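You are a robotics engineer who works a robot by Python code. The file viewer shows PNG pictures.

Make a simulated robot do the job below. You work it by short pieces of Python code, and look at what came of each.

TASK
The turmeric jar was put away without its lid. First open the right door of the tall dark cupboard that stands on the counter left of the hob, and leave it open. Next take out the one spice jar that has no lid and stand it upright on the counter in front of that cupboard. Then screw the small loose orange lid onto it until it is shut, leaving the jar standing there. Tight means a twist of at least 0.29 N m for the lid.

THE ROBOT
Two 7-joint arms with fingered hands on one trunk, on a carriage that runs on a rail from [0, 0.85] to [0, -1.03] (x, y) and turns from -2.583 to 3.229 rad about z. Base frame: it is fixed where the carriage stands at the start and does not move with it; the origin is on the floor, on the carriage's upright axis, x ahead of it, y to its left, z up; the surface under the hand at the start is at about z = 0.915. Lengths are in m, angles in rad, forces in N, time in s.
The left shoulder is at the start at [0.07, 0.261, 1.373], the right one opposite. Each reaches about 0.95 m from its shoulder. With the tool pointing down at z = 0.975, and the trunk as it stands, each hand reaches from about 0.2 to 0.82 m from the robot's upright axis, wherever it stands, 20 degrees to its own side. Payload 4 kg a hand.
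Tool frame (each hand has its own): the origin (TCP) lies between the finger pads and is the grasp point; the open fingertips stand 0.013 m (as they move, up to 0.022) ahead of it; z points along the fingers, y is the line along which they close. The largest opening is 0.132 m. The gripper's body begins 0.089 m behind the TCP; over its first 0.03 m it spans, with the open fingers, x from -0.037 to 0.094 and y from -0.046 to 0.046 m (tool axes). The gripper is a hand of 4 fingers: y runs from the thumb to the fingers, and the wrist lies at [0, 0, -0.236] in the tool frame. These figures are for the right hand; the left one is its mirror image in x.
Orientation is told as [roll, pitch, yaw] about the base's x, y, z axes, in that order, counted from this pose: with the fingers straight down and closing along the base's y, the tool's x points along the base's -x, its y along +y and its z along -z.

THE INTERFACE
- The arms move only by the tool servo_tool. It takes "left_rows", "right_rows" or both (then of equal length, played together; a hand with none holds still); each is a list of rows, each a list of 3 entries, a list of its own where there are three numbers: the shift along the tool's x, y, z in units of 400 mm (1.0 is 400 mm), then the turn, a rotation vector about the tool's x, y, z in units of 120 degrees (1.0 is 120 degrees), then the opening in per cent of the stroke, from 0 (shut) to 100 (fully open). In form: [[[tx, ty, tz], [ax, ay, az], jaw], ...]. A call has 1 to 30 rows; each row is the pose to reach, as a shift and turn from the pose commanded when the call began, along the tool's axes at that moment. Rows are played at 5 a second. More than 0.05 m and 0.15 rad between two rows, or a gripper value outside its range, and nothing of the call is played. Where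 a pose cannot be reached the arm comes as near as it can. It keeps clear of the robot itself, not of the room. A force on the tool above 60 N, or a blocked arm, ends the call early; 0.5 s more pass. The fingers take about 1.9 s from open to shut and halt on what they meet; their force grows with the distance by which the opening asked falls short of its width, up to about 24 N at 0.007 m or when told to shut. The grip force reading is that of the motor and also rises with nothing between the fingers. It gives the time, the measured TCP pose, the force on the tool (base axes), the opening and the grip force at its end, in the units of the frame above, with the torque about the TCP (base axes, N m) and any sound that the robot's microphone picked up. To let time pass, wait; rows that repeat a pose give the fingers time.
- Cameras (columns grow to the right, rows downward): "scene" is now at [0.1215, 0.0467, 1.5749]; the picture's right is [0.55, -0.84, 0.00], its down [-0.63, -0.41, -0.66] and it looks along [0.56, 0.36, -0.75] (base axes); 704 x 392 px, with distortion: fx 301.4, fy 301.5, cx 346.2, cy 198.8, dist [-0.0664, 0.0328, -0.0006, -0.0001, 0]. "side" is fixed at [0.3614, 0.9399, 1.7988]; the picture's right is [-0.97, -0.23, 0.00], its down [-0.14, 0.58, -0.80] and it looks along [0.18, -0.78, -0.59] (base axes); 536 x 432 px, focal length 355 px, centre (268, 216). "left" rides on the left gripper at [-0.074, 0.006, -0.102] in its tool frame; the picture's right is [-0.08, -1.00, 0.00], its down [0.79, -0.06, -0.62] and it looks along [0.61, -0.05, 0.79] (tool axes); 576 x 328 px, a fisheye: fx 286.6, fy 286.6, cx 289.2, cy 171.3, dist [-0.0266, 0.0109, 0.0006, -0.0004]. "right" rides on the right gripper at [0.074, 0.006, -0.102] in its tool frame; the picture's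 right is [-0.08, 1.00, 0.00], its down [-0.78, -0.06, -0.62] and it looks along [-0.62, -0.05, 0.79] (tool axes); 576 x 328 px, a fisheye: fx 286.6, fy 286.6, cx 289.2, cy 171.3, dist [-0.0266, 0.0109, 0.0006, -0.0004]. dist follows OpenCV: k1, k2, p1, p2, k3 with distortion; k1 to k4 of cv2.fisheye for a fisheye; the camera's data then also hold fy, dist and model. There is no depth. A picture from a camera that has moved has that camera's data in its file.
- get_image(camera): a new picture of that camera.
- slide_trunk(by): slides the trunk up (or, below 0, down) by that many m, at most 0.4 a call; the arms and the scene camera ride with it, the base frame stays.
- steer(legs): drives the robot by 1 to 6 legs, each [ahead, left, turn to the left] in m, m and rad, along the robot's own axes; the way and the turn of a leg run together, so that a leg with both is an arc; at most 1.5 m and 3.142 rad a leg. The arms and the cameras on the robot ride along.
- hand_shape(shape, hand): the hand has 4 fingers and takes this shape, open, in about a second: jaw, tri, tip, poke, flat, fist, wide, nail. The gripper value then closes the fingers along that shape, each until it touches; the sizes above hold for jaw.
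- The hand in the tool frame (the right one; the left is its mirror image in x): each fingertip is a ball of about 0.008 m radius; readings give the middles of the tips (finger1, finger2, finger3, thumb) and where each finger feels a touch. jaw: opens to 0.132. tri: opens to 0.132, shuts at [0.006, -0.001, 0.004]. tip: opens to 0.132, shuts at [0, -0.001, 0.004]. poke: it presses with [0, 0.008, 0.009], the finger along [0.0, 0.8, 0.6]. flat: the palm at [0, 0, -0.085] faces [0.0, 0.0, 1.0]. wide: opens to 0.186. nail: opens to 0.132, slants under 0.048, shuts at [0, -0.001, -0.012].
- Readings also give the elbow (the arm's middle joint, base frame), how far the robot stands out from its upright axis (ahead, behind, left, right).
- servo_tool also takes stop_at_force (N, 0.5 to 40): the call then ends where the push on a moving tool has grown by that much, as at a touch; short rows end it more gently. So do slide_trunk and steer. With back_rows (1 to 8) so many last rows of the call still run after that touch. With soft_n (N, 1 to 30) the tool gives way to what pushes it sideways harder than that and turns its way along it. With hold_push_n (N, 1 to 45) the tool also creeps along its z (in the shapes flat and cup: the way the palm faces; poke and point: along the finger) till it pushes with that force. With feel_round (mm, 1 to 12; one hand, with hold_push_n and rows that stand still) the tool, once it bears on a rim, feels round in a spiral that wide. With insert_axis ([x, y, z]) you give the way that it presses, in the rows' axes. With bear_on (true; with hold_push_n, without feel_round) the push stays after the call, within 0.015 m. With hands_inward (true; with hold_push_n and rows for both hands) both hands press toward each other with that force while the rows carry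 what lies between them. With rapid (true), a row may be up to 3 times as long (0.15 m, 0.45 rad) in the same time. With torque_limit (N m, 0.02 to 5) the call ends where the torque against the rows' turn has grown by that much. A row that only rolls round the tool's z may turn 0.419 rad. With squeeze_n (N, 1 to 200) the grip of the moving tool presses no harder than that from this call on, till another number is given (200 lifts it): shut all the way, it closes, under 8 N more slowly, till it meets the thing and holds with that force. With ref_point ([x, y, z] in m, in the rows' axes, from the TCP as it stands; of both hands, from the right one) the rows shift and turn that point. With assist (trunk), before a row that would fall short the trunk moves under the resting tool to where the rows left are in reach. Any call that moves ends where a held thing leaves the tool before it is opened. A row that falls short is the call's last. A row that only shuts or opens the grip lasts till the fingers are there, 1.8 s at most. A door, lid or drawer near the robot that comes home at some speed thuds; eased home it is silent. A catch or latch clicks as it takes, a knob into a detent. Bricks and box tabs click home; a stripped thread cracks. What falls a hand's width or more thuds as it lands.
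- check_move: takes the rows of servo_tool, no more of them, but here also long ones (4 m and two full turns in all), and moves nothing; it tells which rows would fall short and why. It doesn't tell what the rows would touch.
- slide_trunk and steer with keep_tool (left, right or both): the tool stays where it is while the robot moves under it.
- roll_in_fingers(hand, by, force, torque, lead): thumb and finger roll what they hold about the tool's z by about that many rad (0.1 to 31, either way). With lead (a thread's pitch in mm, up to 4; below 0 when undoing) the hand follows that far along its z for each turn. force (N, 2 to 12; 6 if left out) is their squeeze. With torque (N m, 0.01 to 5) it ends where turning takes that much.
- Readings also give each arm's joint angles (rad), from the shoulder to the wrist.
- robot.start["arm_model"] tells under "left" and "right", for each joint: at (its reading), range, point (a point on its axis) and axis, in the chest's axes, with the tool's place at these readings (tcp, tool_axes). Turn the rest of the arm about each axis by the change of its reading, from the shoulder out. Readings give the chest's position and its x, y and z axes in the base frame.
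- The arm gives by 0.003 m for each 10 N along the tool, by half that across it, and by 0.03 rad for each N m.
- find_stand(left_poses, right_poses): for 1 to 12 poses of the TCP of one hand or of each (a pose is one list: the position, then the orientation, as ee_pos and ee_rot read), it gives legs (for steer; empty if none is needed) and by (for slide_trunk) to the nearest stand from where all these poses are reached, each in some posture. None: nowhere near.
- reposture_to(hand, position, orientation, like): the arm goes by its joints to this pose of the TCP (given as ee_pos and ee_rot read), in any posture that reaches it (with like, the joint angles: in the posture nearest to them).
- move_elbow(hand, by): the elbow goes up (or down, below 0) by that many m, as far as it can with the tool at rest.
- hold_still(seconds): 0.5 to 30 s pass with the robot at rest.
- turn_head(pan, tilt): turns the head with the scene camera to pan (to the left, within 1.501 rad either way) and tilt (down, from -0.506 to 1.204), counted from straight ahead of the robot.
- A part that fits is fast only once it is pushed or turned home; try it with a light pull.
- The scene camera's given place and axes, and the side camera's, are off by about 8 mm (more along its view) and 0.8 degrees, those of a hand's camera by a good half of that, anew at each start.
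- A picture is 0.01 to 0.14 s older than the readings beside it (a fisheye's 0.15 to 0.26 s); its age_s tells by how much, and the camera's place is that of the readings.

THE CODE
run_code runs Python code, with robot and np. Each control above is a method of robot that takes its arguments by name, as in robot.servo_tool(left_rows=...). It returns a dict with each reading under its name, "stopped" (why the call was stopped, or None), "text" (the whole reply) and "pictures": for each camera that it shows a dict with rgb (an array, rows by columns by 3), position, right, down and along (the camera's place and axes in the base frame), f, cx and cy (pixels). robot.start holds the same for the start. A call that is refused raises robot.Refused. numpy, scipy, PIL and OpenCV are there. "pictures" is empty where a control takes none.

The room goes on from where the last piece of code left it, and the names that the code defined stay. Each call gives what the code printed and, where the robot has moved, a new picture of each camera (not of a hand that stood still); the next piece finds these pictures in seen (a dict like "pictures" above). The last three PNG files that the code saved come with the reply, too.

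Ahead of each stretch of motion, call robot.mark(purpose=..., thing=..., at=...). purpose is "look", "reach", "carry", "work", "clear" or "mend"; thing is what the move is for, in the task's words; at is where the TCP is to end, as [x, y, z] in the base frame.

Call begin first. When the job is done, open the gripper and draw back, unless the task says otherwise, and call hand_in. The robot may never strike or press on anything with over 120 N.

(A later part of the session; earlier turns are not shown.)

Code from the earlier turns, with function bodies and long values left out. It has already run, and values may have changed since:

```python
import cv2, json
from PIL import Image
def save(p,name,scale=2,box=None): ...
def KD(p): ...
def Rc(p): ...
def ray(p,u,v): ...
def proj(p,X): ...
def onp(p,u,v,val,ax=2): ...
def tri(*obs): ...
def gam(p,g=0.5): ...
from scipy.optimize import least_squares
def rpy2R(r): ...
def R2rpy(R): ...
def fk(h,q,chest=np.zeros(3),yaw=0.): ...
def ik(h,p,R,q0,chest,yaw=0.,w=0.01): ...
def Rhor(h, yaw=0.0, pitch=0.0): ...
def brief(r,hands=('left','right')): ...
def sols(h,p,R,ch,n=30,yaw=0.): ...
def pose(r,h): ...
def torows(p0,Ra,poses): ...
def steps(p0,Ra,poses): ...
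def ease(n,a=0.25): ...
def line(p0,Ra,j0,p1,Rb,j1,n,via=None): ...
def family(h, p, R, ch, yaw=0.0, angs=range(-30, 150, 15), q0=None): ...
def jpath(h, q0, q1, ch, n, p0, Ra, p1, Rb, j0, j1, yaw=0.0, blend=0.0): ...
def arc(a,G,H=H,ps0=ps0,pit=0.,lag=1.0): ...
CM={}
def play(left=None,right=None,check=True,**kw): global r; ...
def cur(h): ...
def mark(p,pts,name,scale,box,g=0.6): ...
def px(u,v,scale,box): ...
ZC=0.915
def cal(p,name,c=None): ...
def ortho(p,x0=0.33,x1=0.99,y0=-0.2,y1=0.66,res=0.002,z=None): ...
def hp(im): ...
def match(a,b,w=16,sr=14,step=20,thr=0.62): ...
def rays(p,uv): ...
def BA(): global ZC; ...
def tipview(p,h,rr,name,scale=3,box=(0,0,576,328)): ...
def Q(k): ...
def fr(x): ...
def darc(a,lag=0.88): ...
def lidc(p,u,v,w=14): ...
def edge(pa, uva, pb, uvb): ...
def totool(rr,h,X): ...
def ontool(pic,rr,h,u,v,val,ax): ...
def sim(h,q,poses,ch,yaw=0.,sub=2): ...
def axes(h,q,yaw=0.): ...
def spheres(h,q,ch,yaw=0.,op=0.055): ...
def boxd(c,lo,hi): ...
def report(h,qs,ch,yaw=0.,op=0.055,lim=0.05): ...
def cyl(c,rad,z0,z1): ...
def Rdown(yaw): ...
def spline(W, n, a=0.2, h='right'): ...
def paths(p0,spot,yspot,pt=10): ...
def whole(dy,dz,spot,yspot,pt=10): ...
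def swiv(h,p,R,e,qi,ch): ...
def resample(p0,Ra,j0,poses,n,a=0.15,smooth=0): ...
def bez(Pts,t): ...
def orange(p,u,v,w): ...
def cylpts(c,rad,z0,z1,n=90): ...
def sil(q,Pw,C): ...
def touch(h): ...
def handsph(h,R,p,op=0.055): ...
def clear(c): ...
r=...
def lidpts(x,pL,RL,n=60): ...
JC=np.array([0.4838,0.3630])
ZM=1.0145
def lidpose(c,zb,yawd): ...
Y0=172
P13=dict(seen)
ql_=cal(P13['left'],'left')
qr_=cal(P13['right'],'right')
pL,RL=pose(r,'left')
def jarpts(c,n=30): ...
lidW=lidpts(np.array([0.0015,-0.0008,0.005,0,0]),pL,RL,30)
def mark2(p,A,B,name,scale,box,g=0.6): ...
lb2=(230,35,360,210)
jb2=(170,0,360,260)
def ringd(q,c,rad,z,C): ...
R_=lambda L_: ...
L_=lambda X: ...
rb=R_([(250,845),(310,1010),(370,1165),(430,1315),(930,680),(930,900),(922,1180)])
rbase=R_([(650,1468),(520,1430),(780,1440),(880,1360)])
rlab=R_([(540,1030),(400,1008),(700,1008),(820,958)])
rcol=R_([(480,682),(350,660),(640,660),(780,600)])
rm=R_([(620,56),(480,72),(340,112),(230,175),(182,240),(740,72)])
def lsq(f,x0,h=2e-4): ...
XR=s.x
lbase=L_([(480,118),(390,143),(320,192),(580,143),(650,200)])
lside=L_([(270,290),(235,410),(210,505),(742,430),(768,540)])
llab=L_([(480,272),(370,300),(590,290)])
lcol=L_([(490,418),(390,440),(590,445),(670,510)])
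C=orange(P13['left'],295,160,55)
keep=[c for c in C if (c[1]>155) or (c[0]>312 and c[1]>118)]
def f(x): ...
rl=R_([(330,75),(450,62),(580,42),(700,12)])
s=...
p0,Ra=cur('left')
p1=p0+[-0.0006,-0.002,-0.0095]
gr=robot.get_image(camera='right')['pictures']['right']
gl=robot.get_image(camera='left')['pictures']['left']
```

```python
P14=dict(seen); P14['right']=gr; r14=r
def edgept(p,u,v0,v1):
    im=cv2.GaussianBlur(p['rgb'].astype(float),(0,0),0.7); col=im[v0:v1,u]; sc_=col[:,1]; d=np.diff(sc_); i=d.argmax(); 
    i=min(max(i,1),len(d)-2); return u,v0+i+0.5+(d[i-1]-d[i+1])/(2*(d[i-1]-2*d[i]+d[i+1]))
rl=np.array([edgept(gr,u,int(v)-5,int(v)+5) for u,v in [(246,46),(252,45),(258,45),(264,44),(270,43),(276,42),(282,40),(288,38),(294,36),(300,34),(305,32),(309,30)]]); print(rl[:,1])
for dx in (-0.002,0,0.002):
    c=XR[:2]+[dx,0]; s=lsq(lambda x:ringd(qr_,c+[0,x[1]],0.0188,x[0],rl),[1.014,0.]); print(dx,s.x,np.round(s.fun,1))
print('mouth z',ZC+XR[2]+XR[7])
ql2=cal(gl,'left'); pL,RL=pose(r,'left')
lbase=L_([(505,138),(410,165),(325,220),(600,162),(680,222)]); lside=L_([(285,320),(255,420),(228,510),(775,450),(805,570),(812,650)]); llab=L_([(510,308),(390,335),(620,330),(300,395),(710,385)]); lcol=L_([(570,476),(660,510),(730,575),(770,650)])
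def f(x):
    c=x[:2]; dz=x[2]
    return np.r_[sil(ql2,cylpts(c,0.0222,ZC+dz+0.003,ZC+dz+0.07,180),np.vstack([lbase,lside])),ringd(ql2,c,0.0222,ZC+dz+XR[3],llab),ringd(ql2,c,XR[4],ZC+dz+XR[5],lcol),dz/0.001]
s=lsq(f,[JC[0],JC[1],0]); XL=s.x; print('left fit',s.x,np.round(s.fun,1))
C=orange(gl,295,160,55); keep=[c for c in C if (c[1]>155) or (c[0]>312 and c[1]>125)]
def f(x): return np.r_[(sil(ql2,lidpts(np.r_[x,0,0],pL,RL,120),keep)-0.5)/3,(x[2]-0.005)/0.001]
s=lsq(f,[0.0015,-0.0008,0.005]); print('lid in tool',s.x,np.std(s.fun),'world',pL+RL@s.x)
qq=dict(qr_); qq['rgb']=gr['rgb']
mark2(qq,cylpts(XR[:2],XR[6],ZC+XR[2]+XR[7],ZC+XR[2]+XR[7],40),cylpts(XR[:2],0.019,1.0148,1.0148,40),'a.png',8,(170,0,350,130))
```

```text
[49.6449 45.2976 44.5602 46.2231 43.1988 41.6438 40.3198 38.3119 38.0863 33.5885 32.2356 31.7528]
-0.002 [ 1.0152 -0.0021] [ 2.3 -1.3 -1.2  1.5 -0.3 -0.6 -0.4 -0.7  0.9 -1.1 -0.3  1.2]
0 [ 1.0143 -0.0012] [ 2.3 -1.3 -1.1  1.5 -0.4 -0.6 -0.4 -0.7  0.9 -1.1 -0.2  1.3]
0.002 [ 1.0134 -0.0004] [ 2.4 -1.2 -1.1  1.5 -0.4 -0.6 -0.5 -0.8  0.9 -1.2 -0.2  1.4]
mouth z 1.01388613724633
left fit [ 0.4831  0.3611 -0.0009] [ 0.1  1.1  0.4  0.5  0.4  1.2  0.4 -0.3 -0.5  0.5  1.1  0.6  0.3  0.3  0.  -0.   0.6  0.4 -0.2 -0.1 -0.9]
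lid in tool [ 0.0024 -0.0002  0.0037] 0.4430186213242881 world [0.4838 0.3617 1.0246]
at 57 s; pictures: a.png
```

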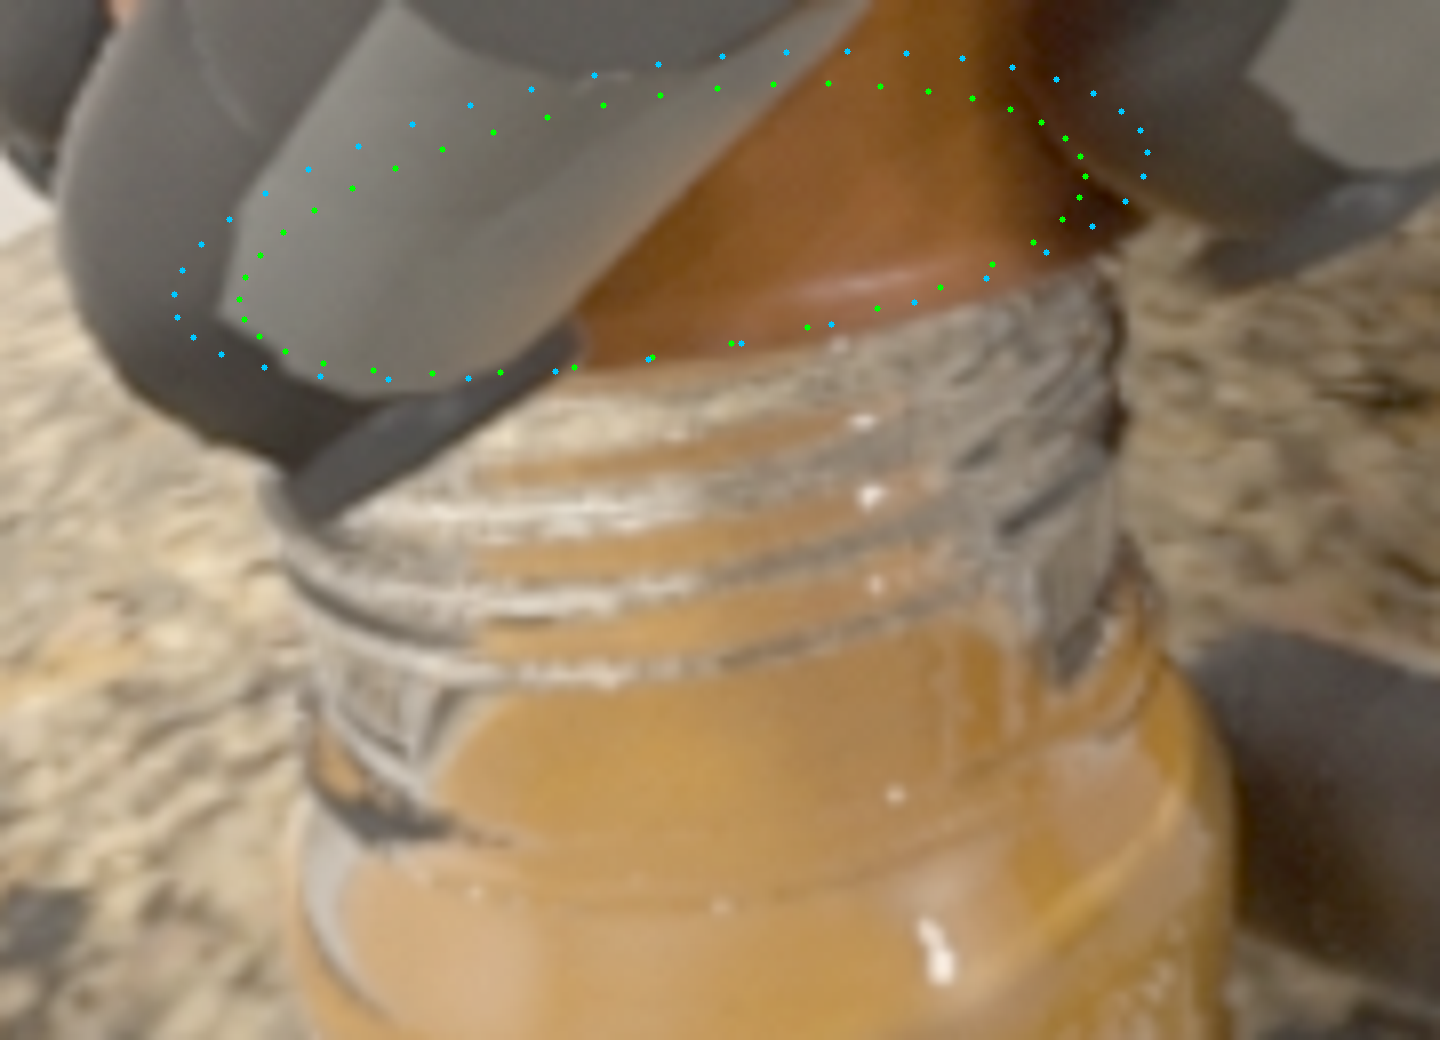

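```python
p0,Ra=cur('left'); zstart=p0[2]
L=[(p0+[-0.0003,0.0002,-d],Ra,0) for d in np.arange(0.002,0.0141,0.002)]
play(left=L,stop_at_force=5); touch('left'); print(r['right_force'],r['right_wrist_torque'],'sank',zstart-r['left_ee_pos'][2])
gr=robot.get_image(camera='right')['pictures']['right']
mark(gr,[],'a.png',8,(170,0,350,130),0.6)
```

```text
t 58.5 stopped stopped in row 4 (left hand): the force on the tool changed by as much as was asked; the commanded pose now lies on the row's line, as far along as the tool got
left pos [0.481, 0.3602, 1.0277] rot [0.002, -0.001, 2.997] F [-0.7, 0.6, 1.6] T [0.01, 0.04, 0.04] open 0.0239 gf 18.6
   q [1.477, 0.038, -1.754, 1.367, -1.625, 1.368, 2.768] elbow [0.4421, 0.6836, 1.3326]
base [-0.0013, 0.4437, -0.003] chest [-0.001, 0.4392, 1.3716]
["left joints allow a turn about the tool's z of: [5.76, -0.175]", "stopped in row 4 (left hand): the force on the tool changed by as much as was asked; the commanded pose now lies on the row's line, as far along as the tool got"]
['left_fingertips: [[-0.0228, 0.0052, 0.0051], [0.0003, 0.0226, 0.0034], [0.0226, 0.0099, 0.005], [0.0001, -0.0272, 0.0026]]', 'left_touch: [[-0.0181, 0.0043, 0.0057], [-0.0003, 0.0178, 0.0042], [0.0185, 0.0071, 0.0047], [0.0, -0.0218, 0.003]]']
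[0.2, 0.1, 1.3] [-0.01, 0.0, 0.02] sank -0.000700000000000145
at 58 s; pictures: scene, side, a.png
```

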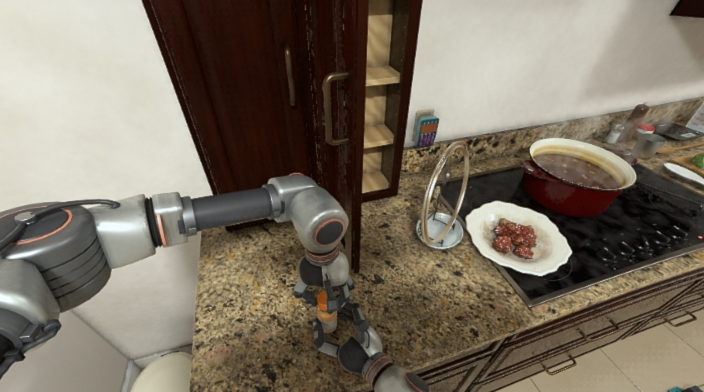

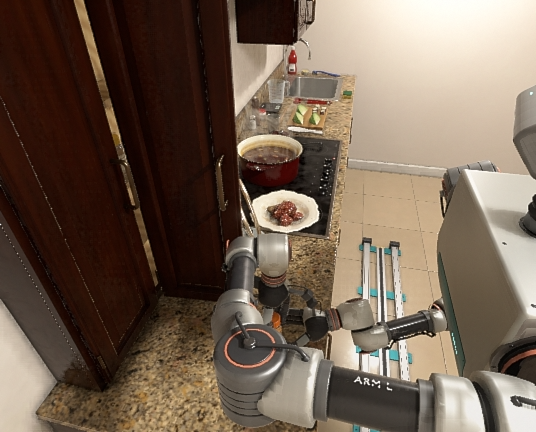

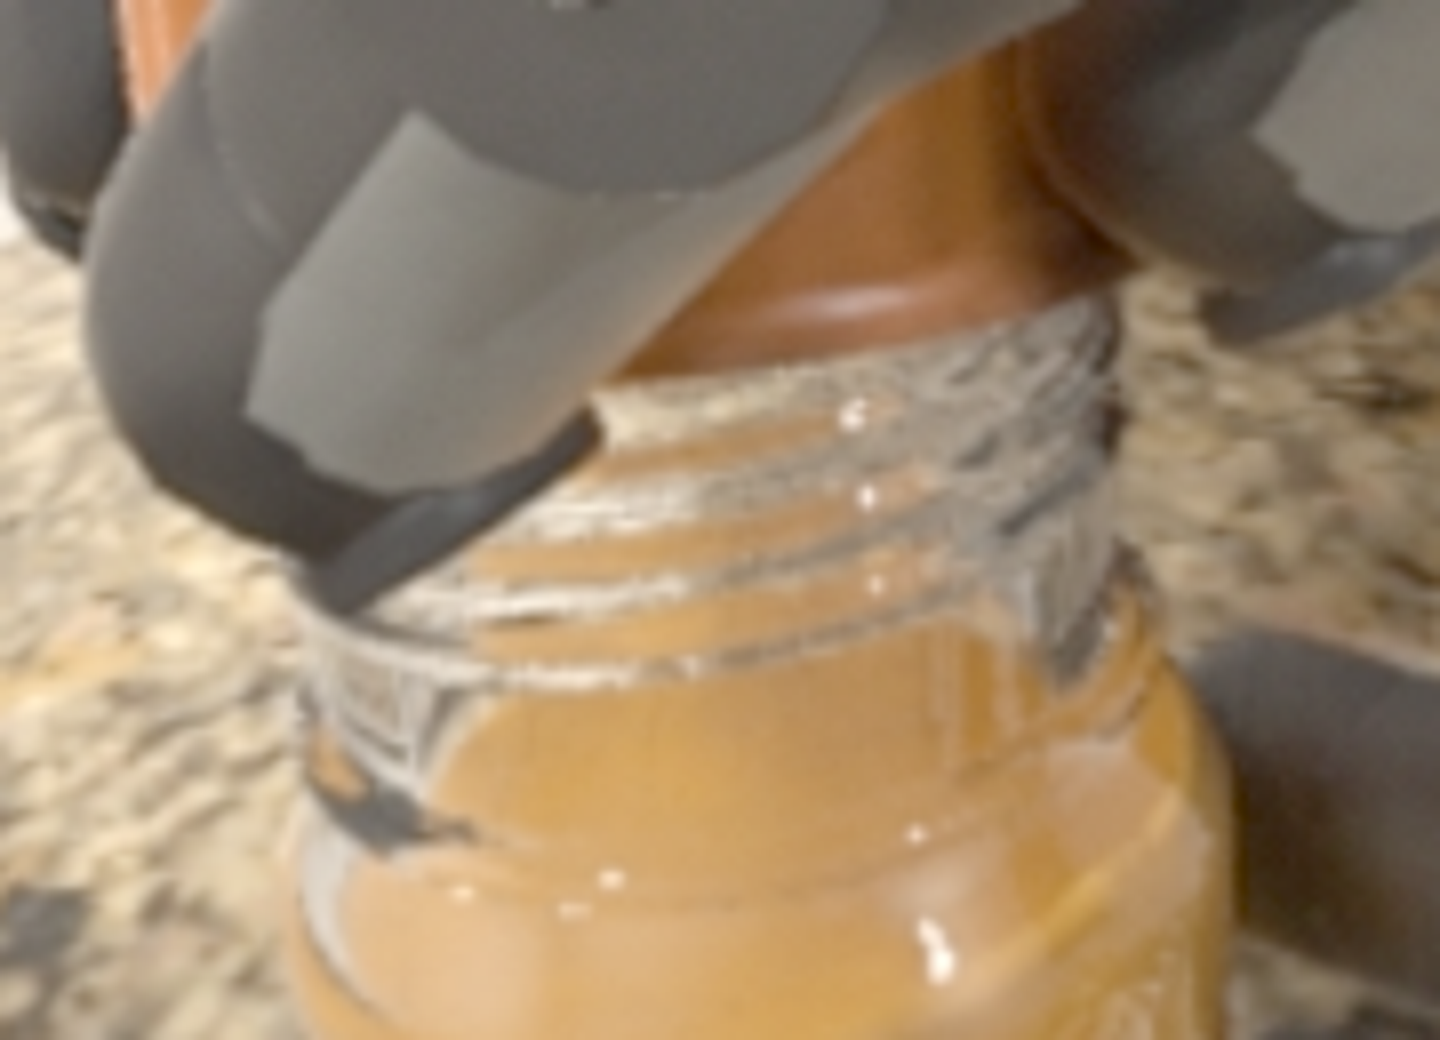

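```python
import time
time.sleep(0.4)
gr2=robot.get_image(camera='right')['pictures']['right']; gl2=robot.get_image(camera='left')['pictures']['left']
print(gr['age_s'],gr2['age_s'])
qq=dict(qr_); qq['rgb']=gr2['rgb']
mark2(qq,cylpts(XR[:2],XR[6],ZC+XR[2]+XR[7],ZC+XR[2]+XR[7],40),cylpts(XR[:2],0.019,1.0138,1.0138,40),'a.png',8,(170,0,350,130))
a=np.hstack([gam(x,0.6)['rgb'][35:210,230:360] for x in (gl,gl2)]); Image.fromarray(a).resize((a.shape[1]*7,a.shape[0]*7),Image.BICUBIC).save('b.png')
mark(robot.get_image(camera='side')['pictures']['side'],[],'c.png',14,(245,285,315,350),0.6)
```

```text
0.21 0.21
at 58 s; pictures: a.png, b.png, c.png
```

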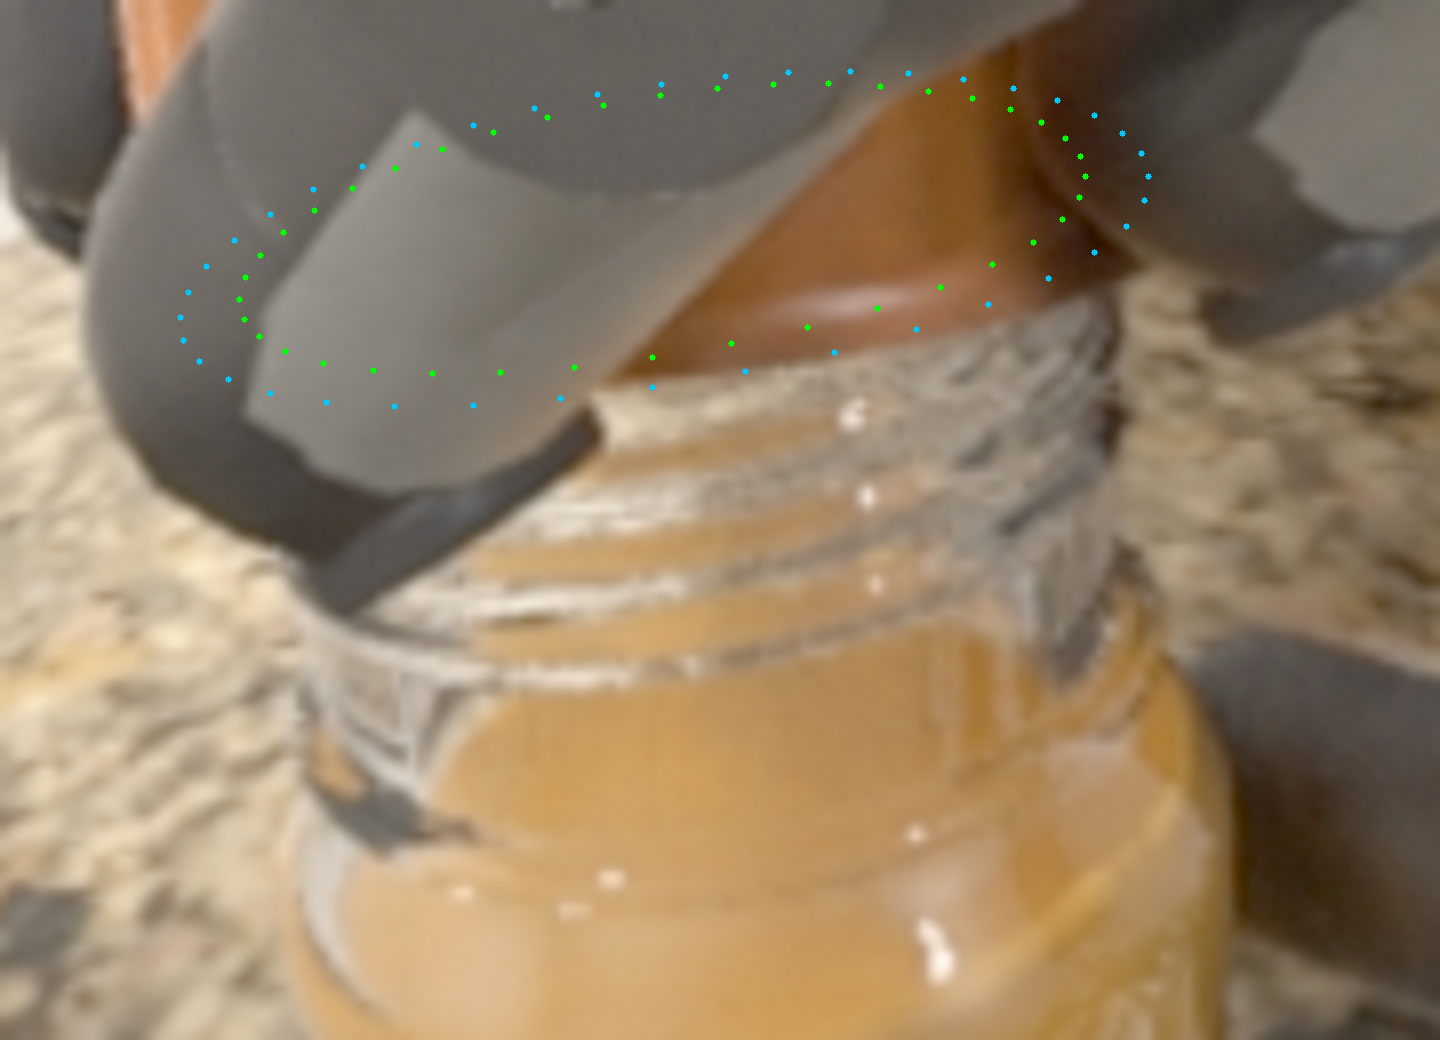

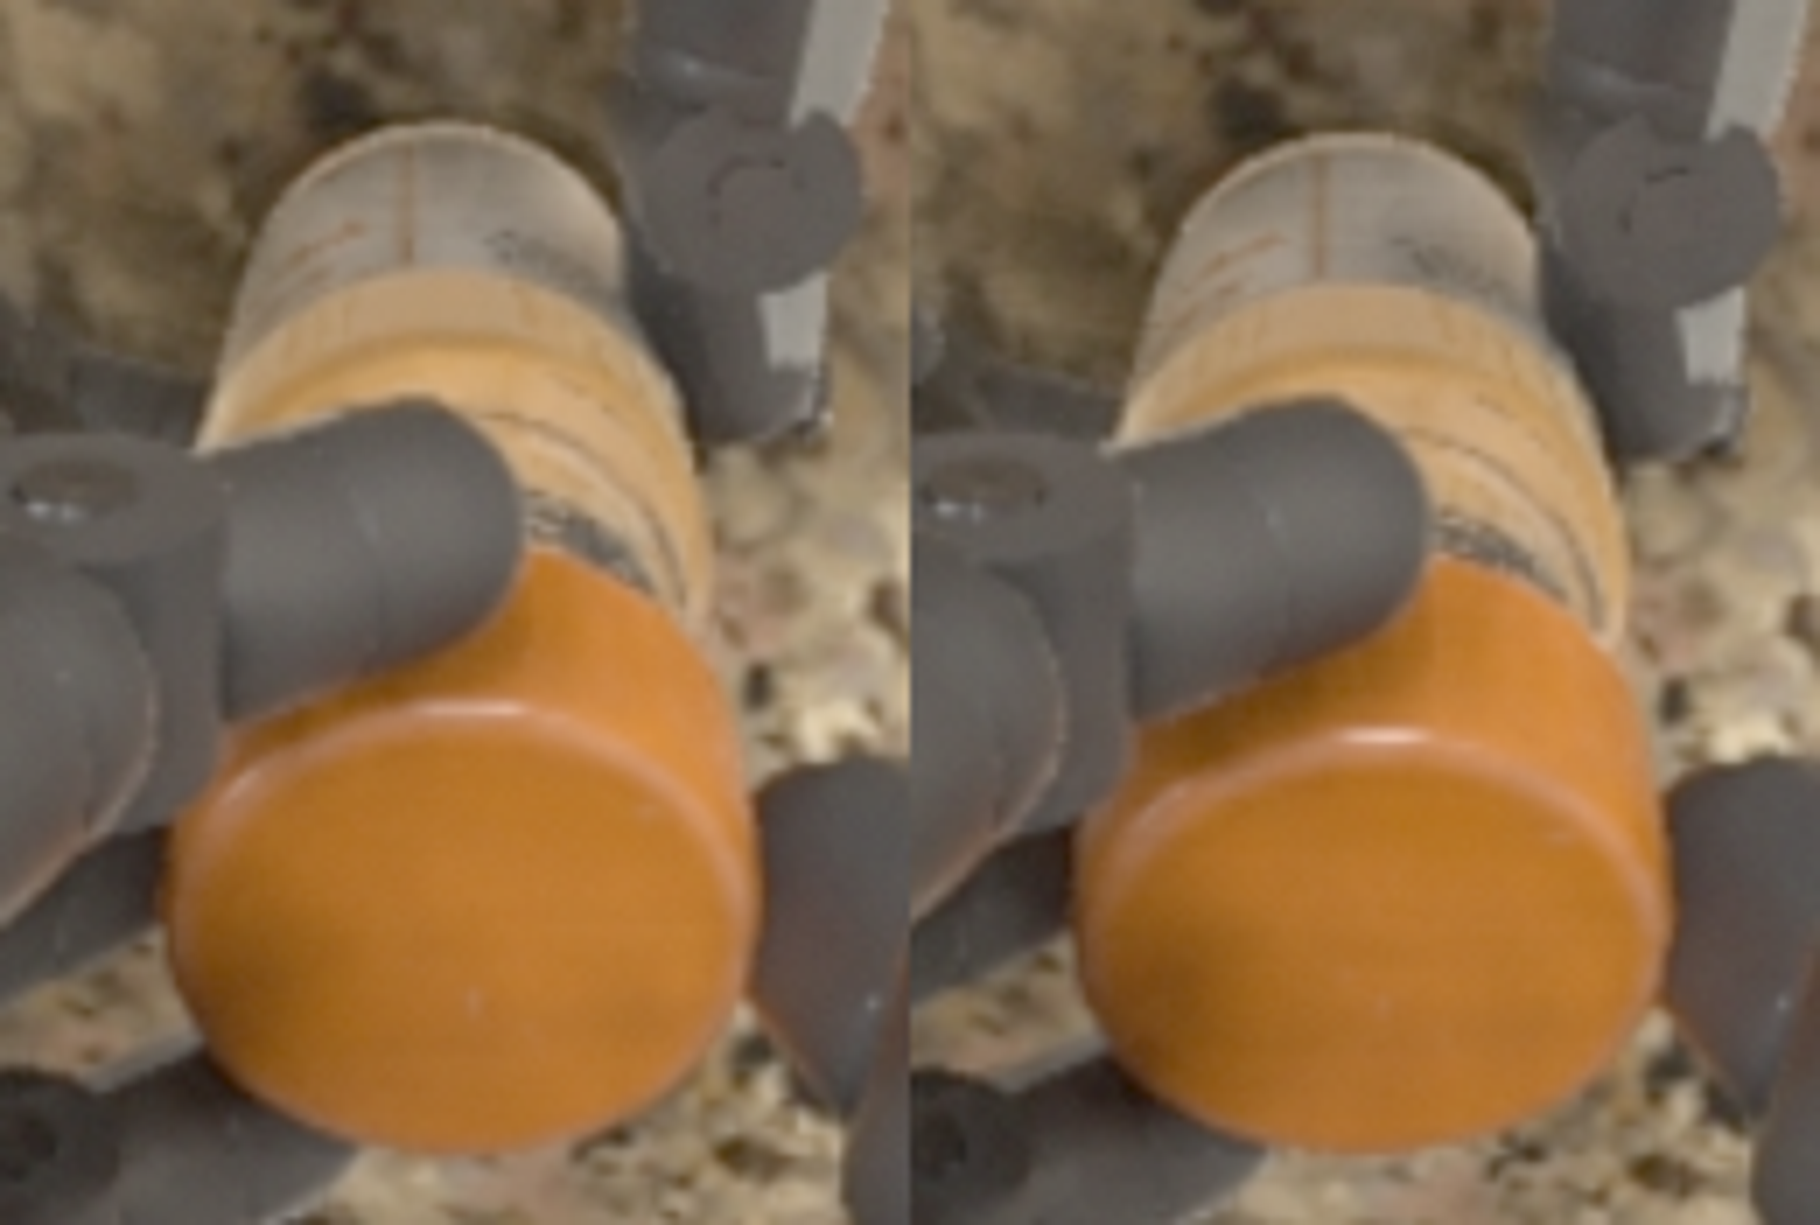

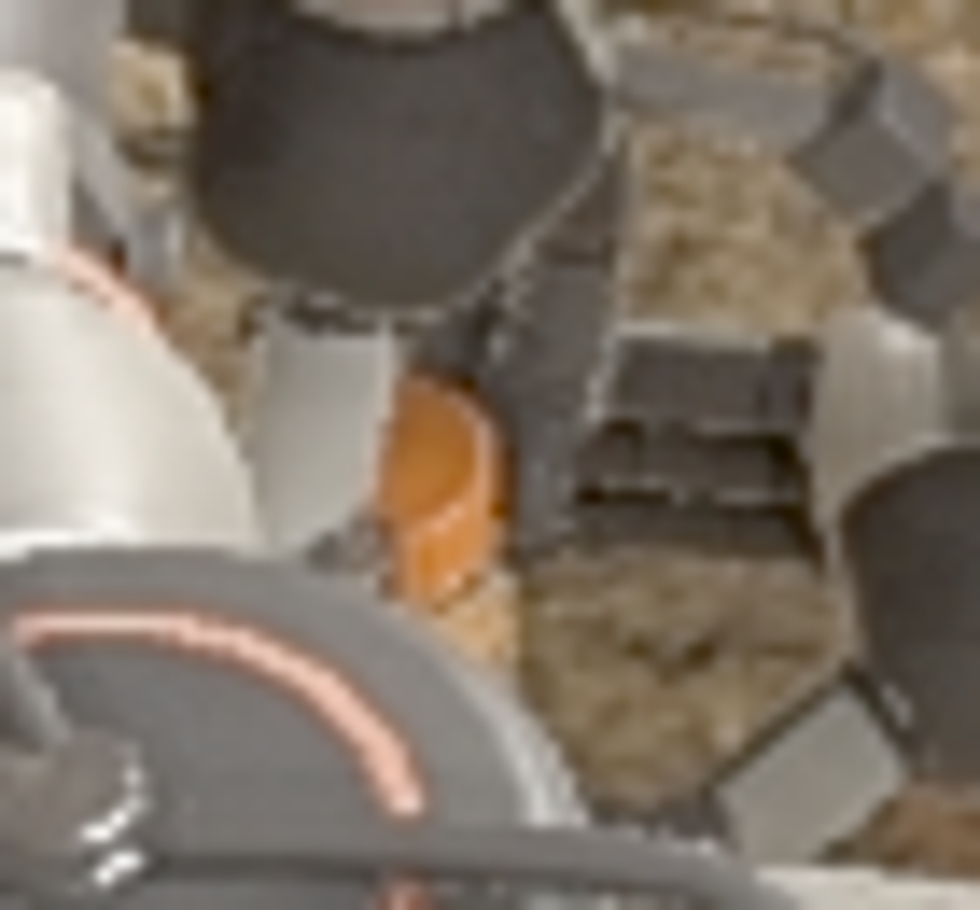

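```python
RL=Rdown(np.radians(Y0))
def rel(ds,R,jaw=0): return [[list(map(float,R.T@np.array(d)/0.4)),[0,0,0],jaw] for d in ds]
def out(h='left'):
    brief(r,[h]); touch(h); print('other F',r['right_force'],r['right_wrist_torque'])
    print([l for l in r['text'].split('\n') if not l.startswith(('t:','left_','right_','trunk travel','robot x','stands out','chest','head pan'))])
def look(tag=''):
    a=robot.get_image(camera='right')['pictures']['right']; b=robot.get_image(camera='left')['pictures']['left']
    mark(a,[],'a.png',7,(160,0,370,150),0.6); mark(b,[],'b.png',6,(215,35,375,220),0.6); return a,b
robot.mark(purpose='mend',thing='small loose orange lid',at=[0.4795,0.361,1.017])
sx,sy=-0.0015,0.0004
ds=[[sx*0.5,sy*0.5,0.0005],[sx,sy,0.0005],[sx,sy,-0.001]]+[[sx,sy,-d] for d in np.arange(0.003,0.0131,0.002)]
r=robot.servo_tool(left_rows=rel(ds,RL),stop_at_force=4); CM.clear(); out()
gr3,gl3=look()
```

```text
t 60.9 stopped stopped in row 9 (left hand): the force on the tool changed by as much as was asked; the commanded pose now lies on the row's line, as far along as the tool got
left pos [0.4787, 0.3614, 1.0177] rot [0.002, 0.001, 2.997] F [-1.1, 0.0, 1.3] T [-0.04, -0.03, -0.02] open 0.0237 gf 17.8
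   q [1.464, 0.037, -1.763, 1.365, -1.637, 1.356, 2.773] elbow [0.441, 0.6823, 1.3258]
base [-0.0013, 0.4436, -0.003] chest [-0.0009, 0.4392, 1.3716]
['left_fingertips: [[-0.0228, 0.0052, 0.0051], [0.0, 0.0235, 0.0052], [0.0226, 0.0099, 0.005], [0.0001, -0.0272, 0.0026]]', 'left_touch: [[-0.0168, 0.0046, 0.0043], [0.0, 0.0183, 0.0047], [0.0188, 0.0073, 0.0052], [0.0006, -0.0209, 0.0028]]']
other F [-0.4, -0.3, 0.5] [-0.01, 0.04, 0.02]
["left joints allow a turn about the tool's z of: [5.76, -0.175]", "stopped in row 9 (left hand): the force on the tool changed by as much as was asked; the commanded pose now lies on the row's line, as far along as the tool got"]
at 61 s; pictures: scene, left, side, a.png, b.png
```

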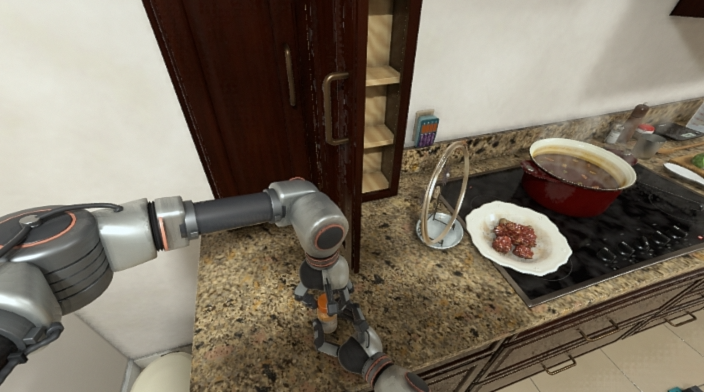

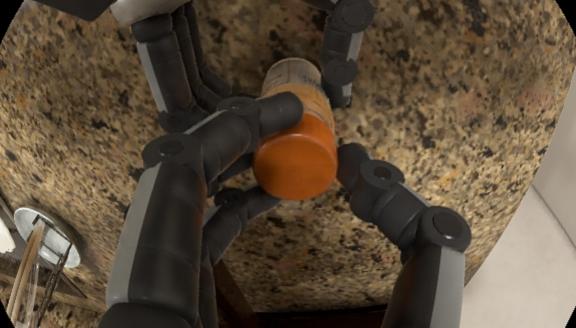

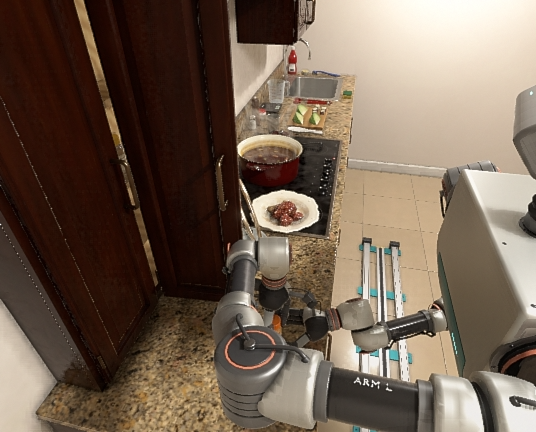

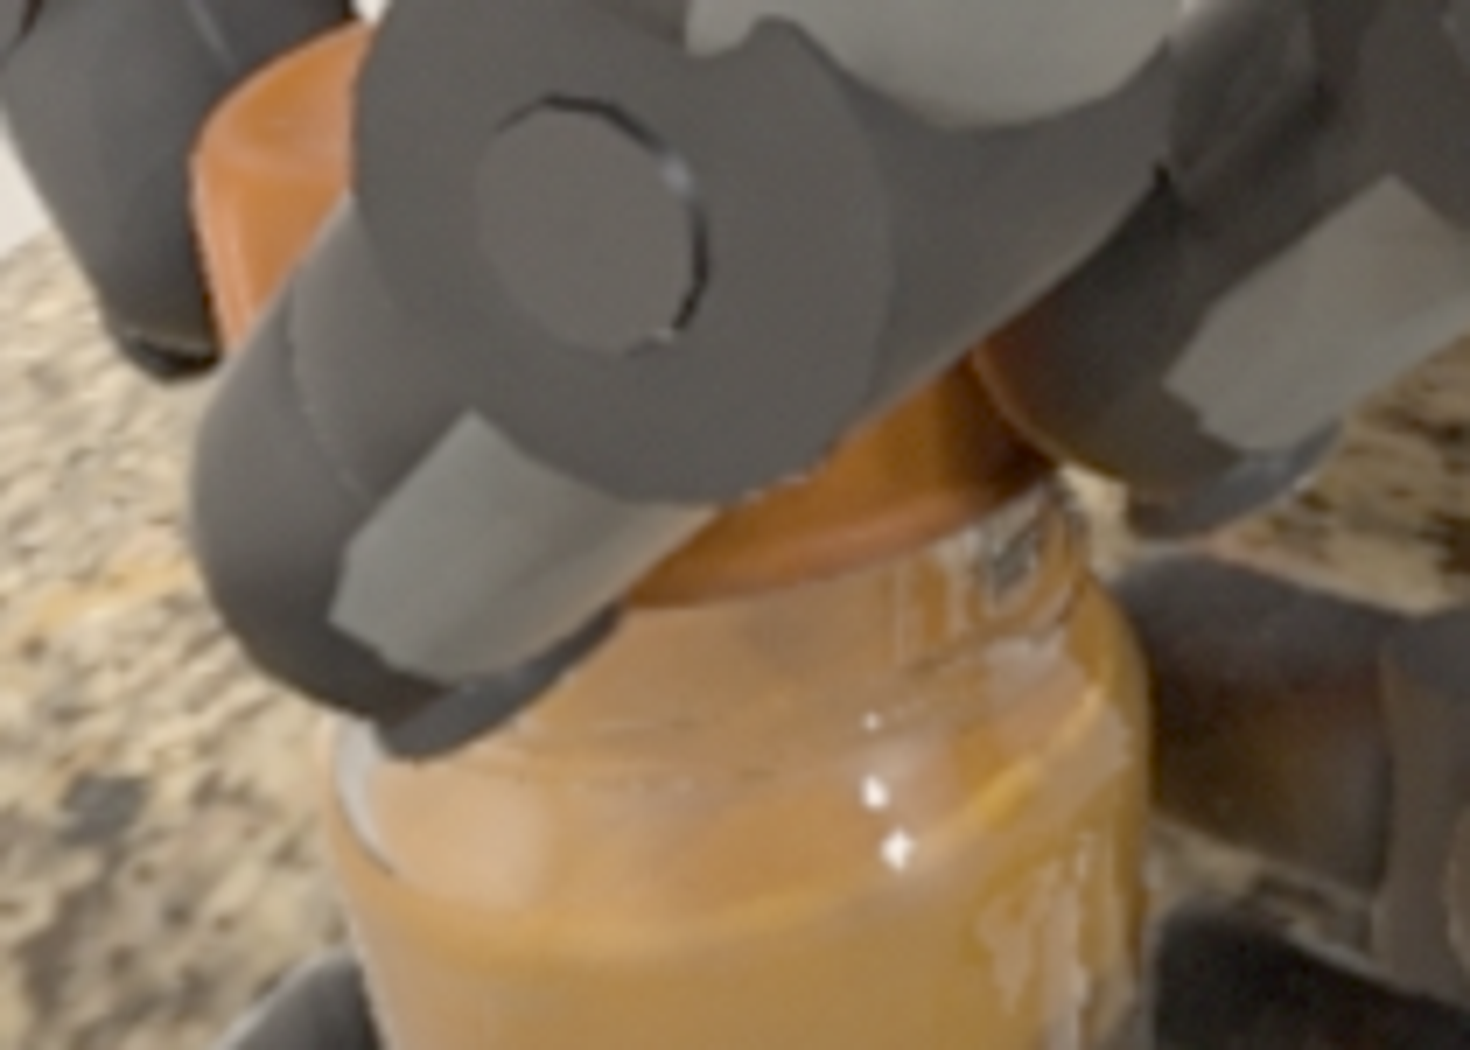

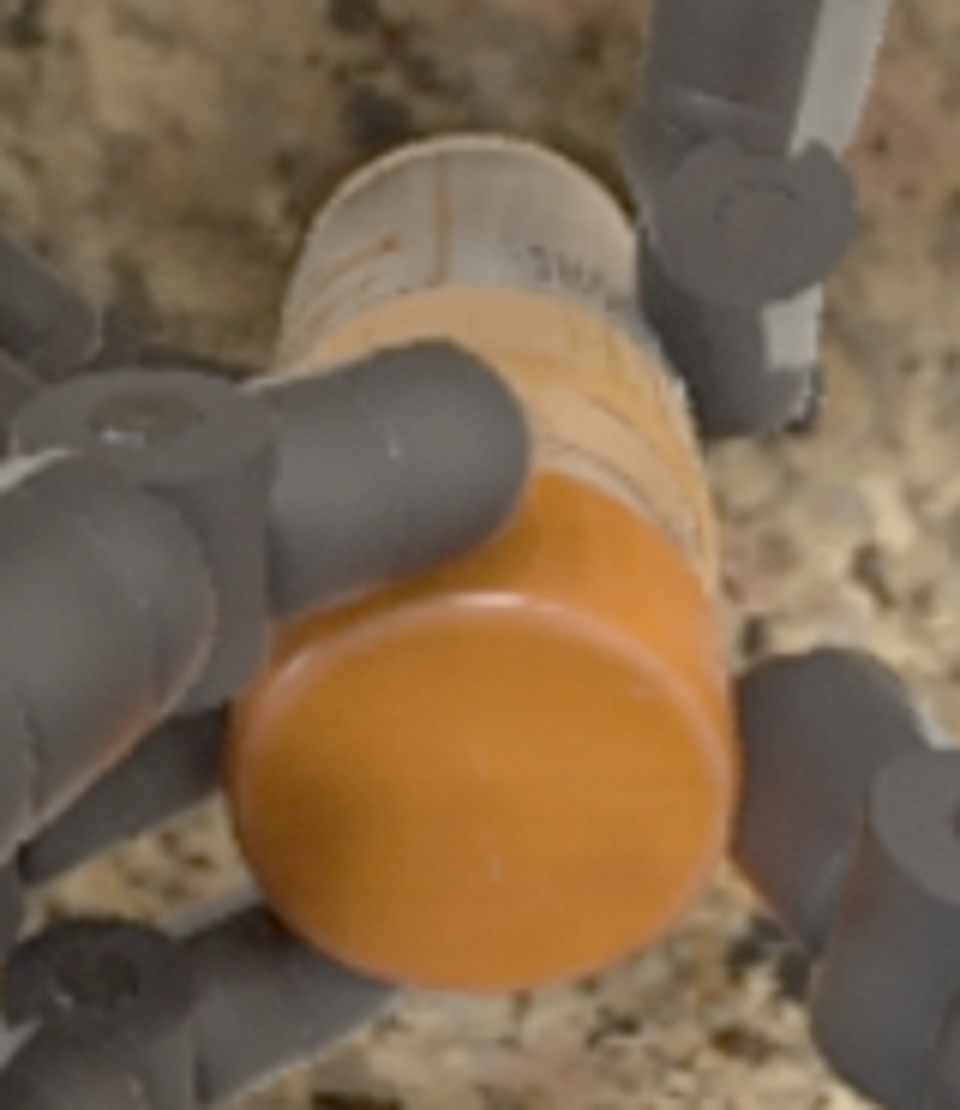

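```python
REF=[0.0016,-0.0012,0.005]
def turnrows(angs,jaw=0): return [[[0,0,0],[0,0,float(a/np.radians(120))],jaw] for a in angs]
def yawof(): return np.degrees(r['left_ee_rot'][2])
robot.mark(purpose='work',thing='small loose orange lid',at=[0.479,0.3614,1.014])
angs=np.cumsum([0.06,0.12,0.17]+[0.2]*16+[0.15,0.1]); print(angs[-1])
r=robot.servo_tool(left_rows=turnrows(angs),ref_point=REF,hold_push_n=4,torque_limit=0.2); out(); print(yawof())
gr4,gl4=look()
```

```text
3.800000000000001
t 65.6 stopped None
left pos [0.4829, 0.362, 1.0147] rot [0.001, 0.003, -0.803] F [-1.1, -0.1, 2.3] T [0.08, 0.0, 0.03] open 0.0237 gf 17.9
   q [1.482, 0.03, -1.798, 1.351, -1.609, 1.332, -1.038] elbow [0.441, 0.6815, 1.3313]
base [-0.0013, 0.4436, -0.003] chest [-0.0009, 0.4391, 1.3717]
['left_fingertips: [[-0.0228, 0.0052, 0.0051], [0.0, 0.0235, 0.0052], [0.0226, 0.0099, 0.005], [0.0001, -0.0272, 0.0026]]', 'left_touch: [[-0.0175, 0.0036, 0.005], [0.0002, 0.0179, 0.0053], [0.0189, 0.0069, 0.0045], [-0.0006, -0.0194, 0.0022]]']
other F [2.1, -0.3, -0.1] [-0.04, 0.01, -0.04]
["left joints allow a turn about the tool's z of: [1.92, -4.014]"]
-46.00851094900511
at 66 s; pictures: scene, left, side, a.png, b.png
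```

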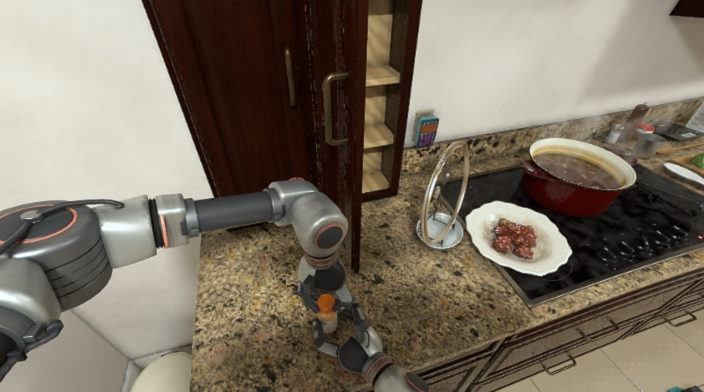

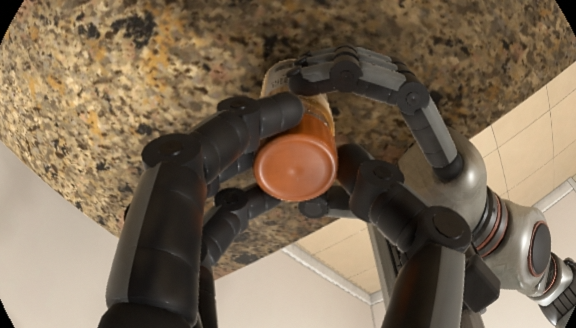

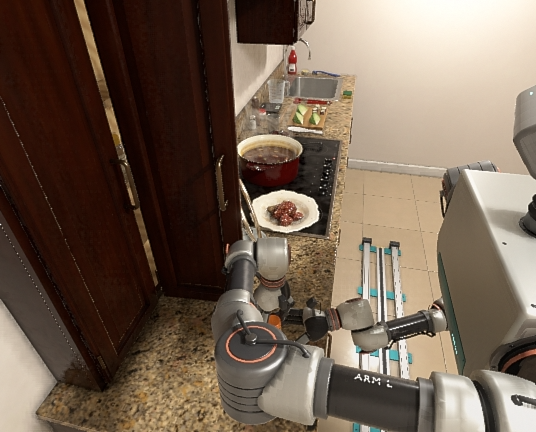

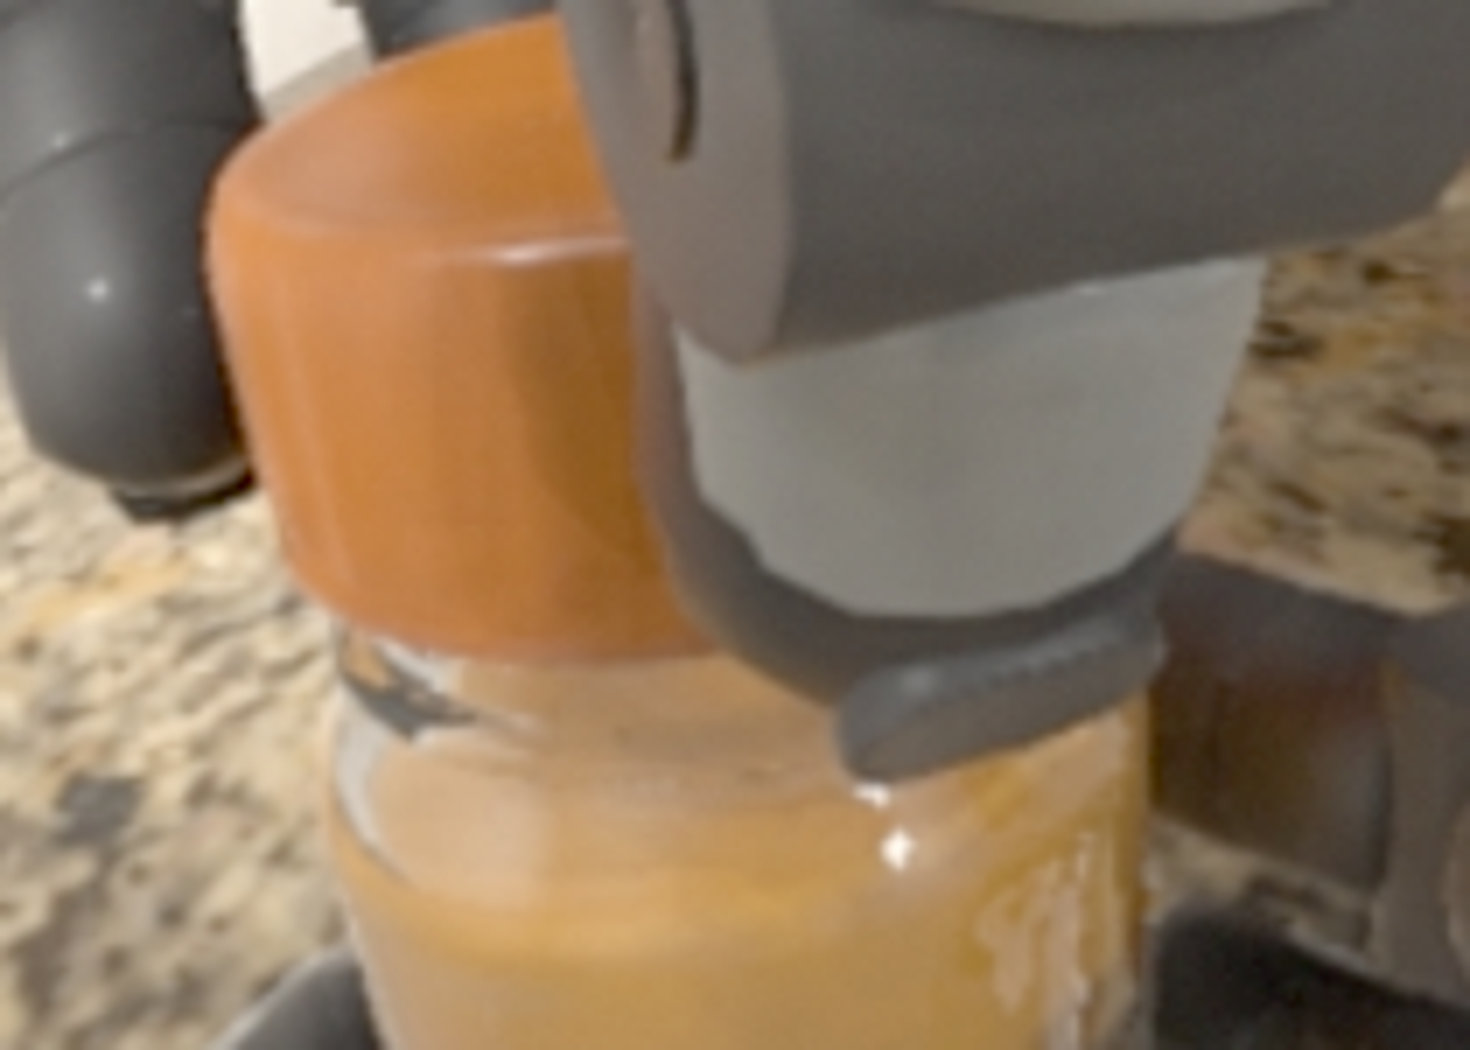

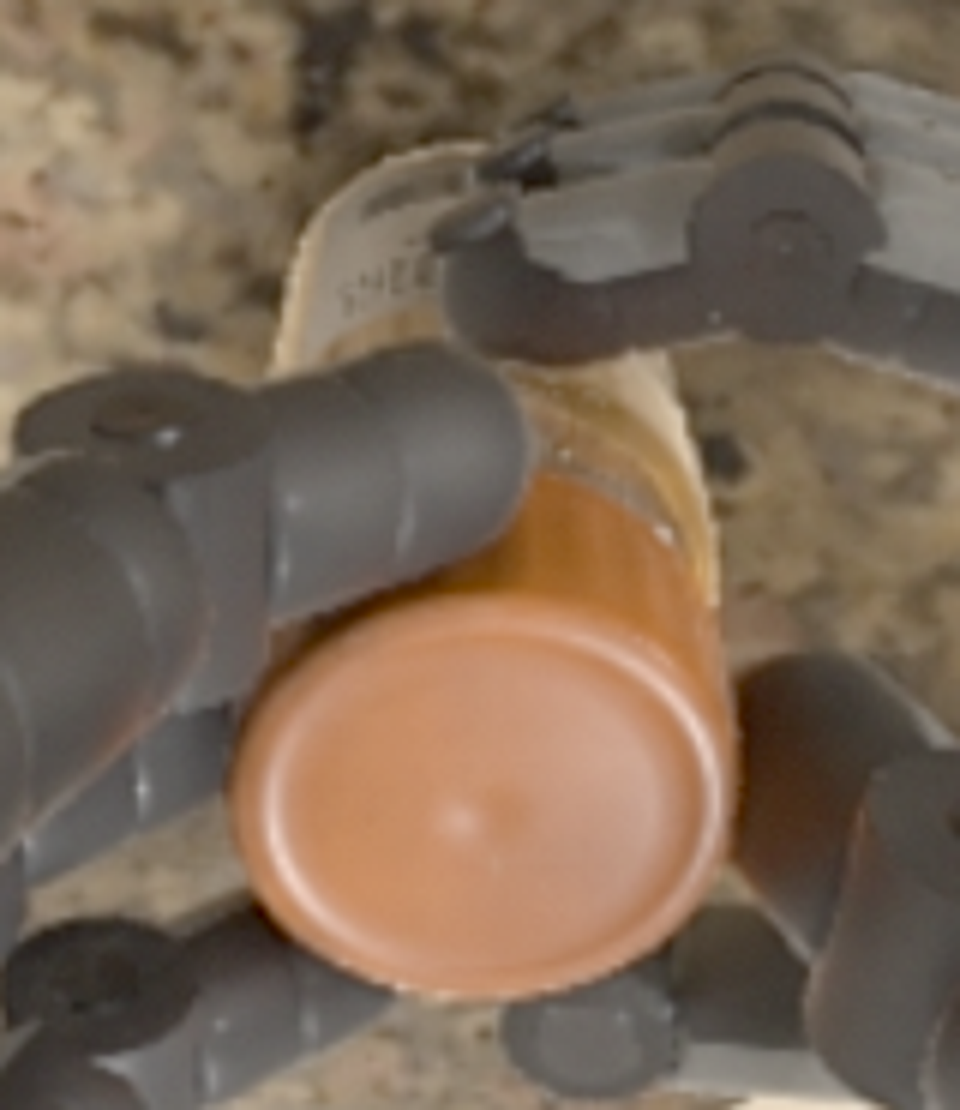

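```python
angs=np.cumsum([0.05]+[0.1]*18); print(angs[-1])
r=robot.servo_tool(left_rows=turnrows(angs),ref_point=REF,hold_push_n=4,torque_limit=0.3); out(); print(yawof())
gr5,gl5=look()
```

```text
1.8500000000000005
t 68.2 stopped stopped in row 10 (left hand): the torque grew by the amount asked; the commanded pose is now the measured one
left pos [0.4829, 0.3611, 1.0143] rot [-0.001, 0.004, -1.639] F [-0.4, 0.8, 1.1] T [0.04, -0.04, 0.26] open 0.0236 gf 17.9
   q [1.484, 0.028, -1.801, 1.351, -1.607, 1.328, -1.871] elbow [0.4433, 0.6836, 1.3292]
base [-0.0013, 0.4437, -0.003] chest [-0.0008, 0.4392, 1.3716]
['left_fingertips: [[-0.0235, 0.0067, 0.0053], [0.0, 0.0235, 0.0052], [0.0233, 0.009, 0.0054], [0.0001, -0.0272, 0.0026]]', 'left_touch: [[-0.0168, 0.0035, 0.0049], [-0.0008, 0.0177, 0.0044], [0.0191, 0.0058, 0.0042], [0.0006, -0.0206, 0.0032]]']
other F [1.0, -1.0, 0.5] [-0.03, 0.07, -0.25]
["left joints allow a turn about the tool's z of: [1.047, -4.887]", 'stopped in row 10 (left hand): the torque grew by the amount asked; the commanded pose is now the measured one']
-93.90778262194193
at 68 s; pictures: scene, left, side, a.png, b.png
```

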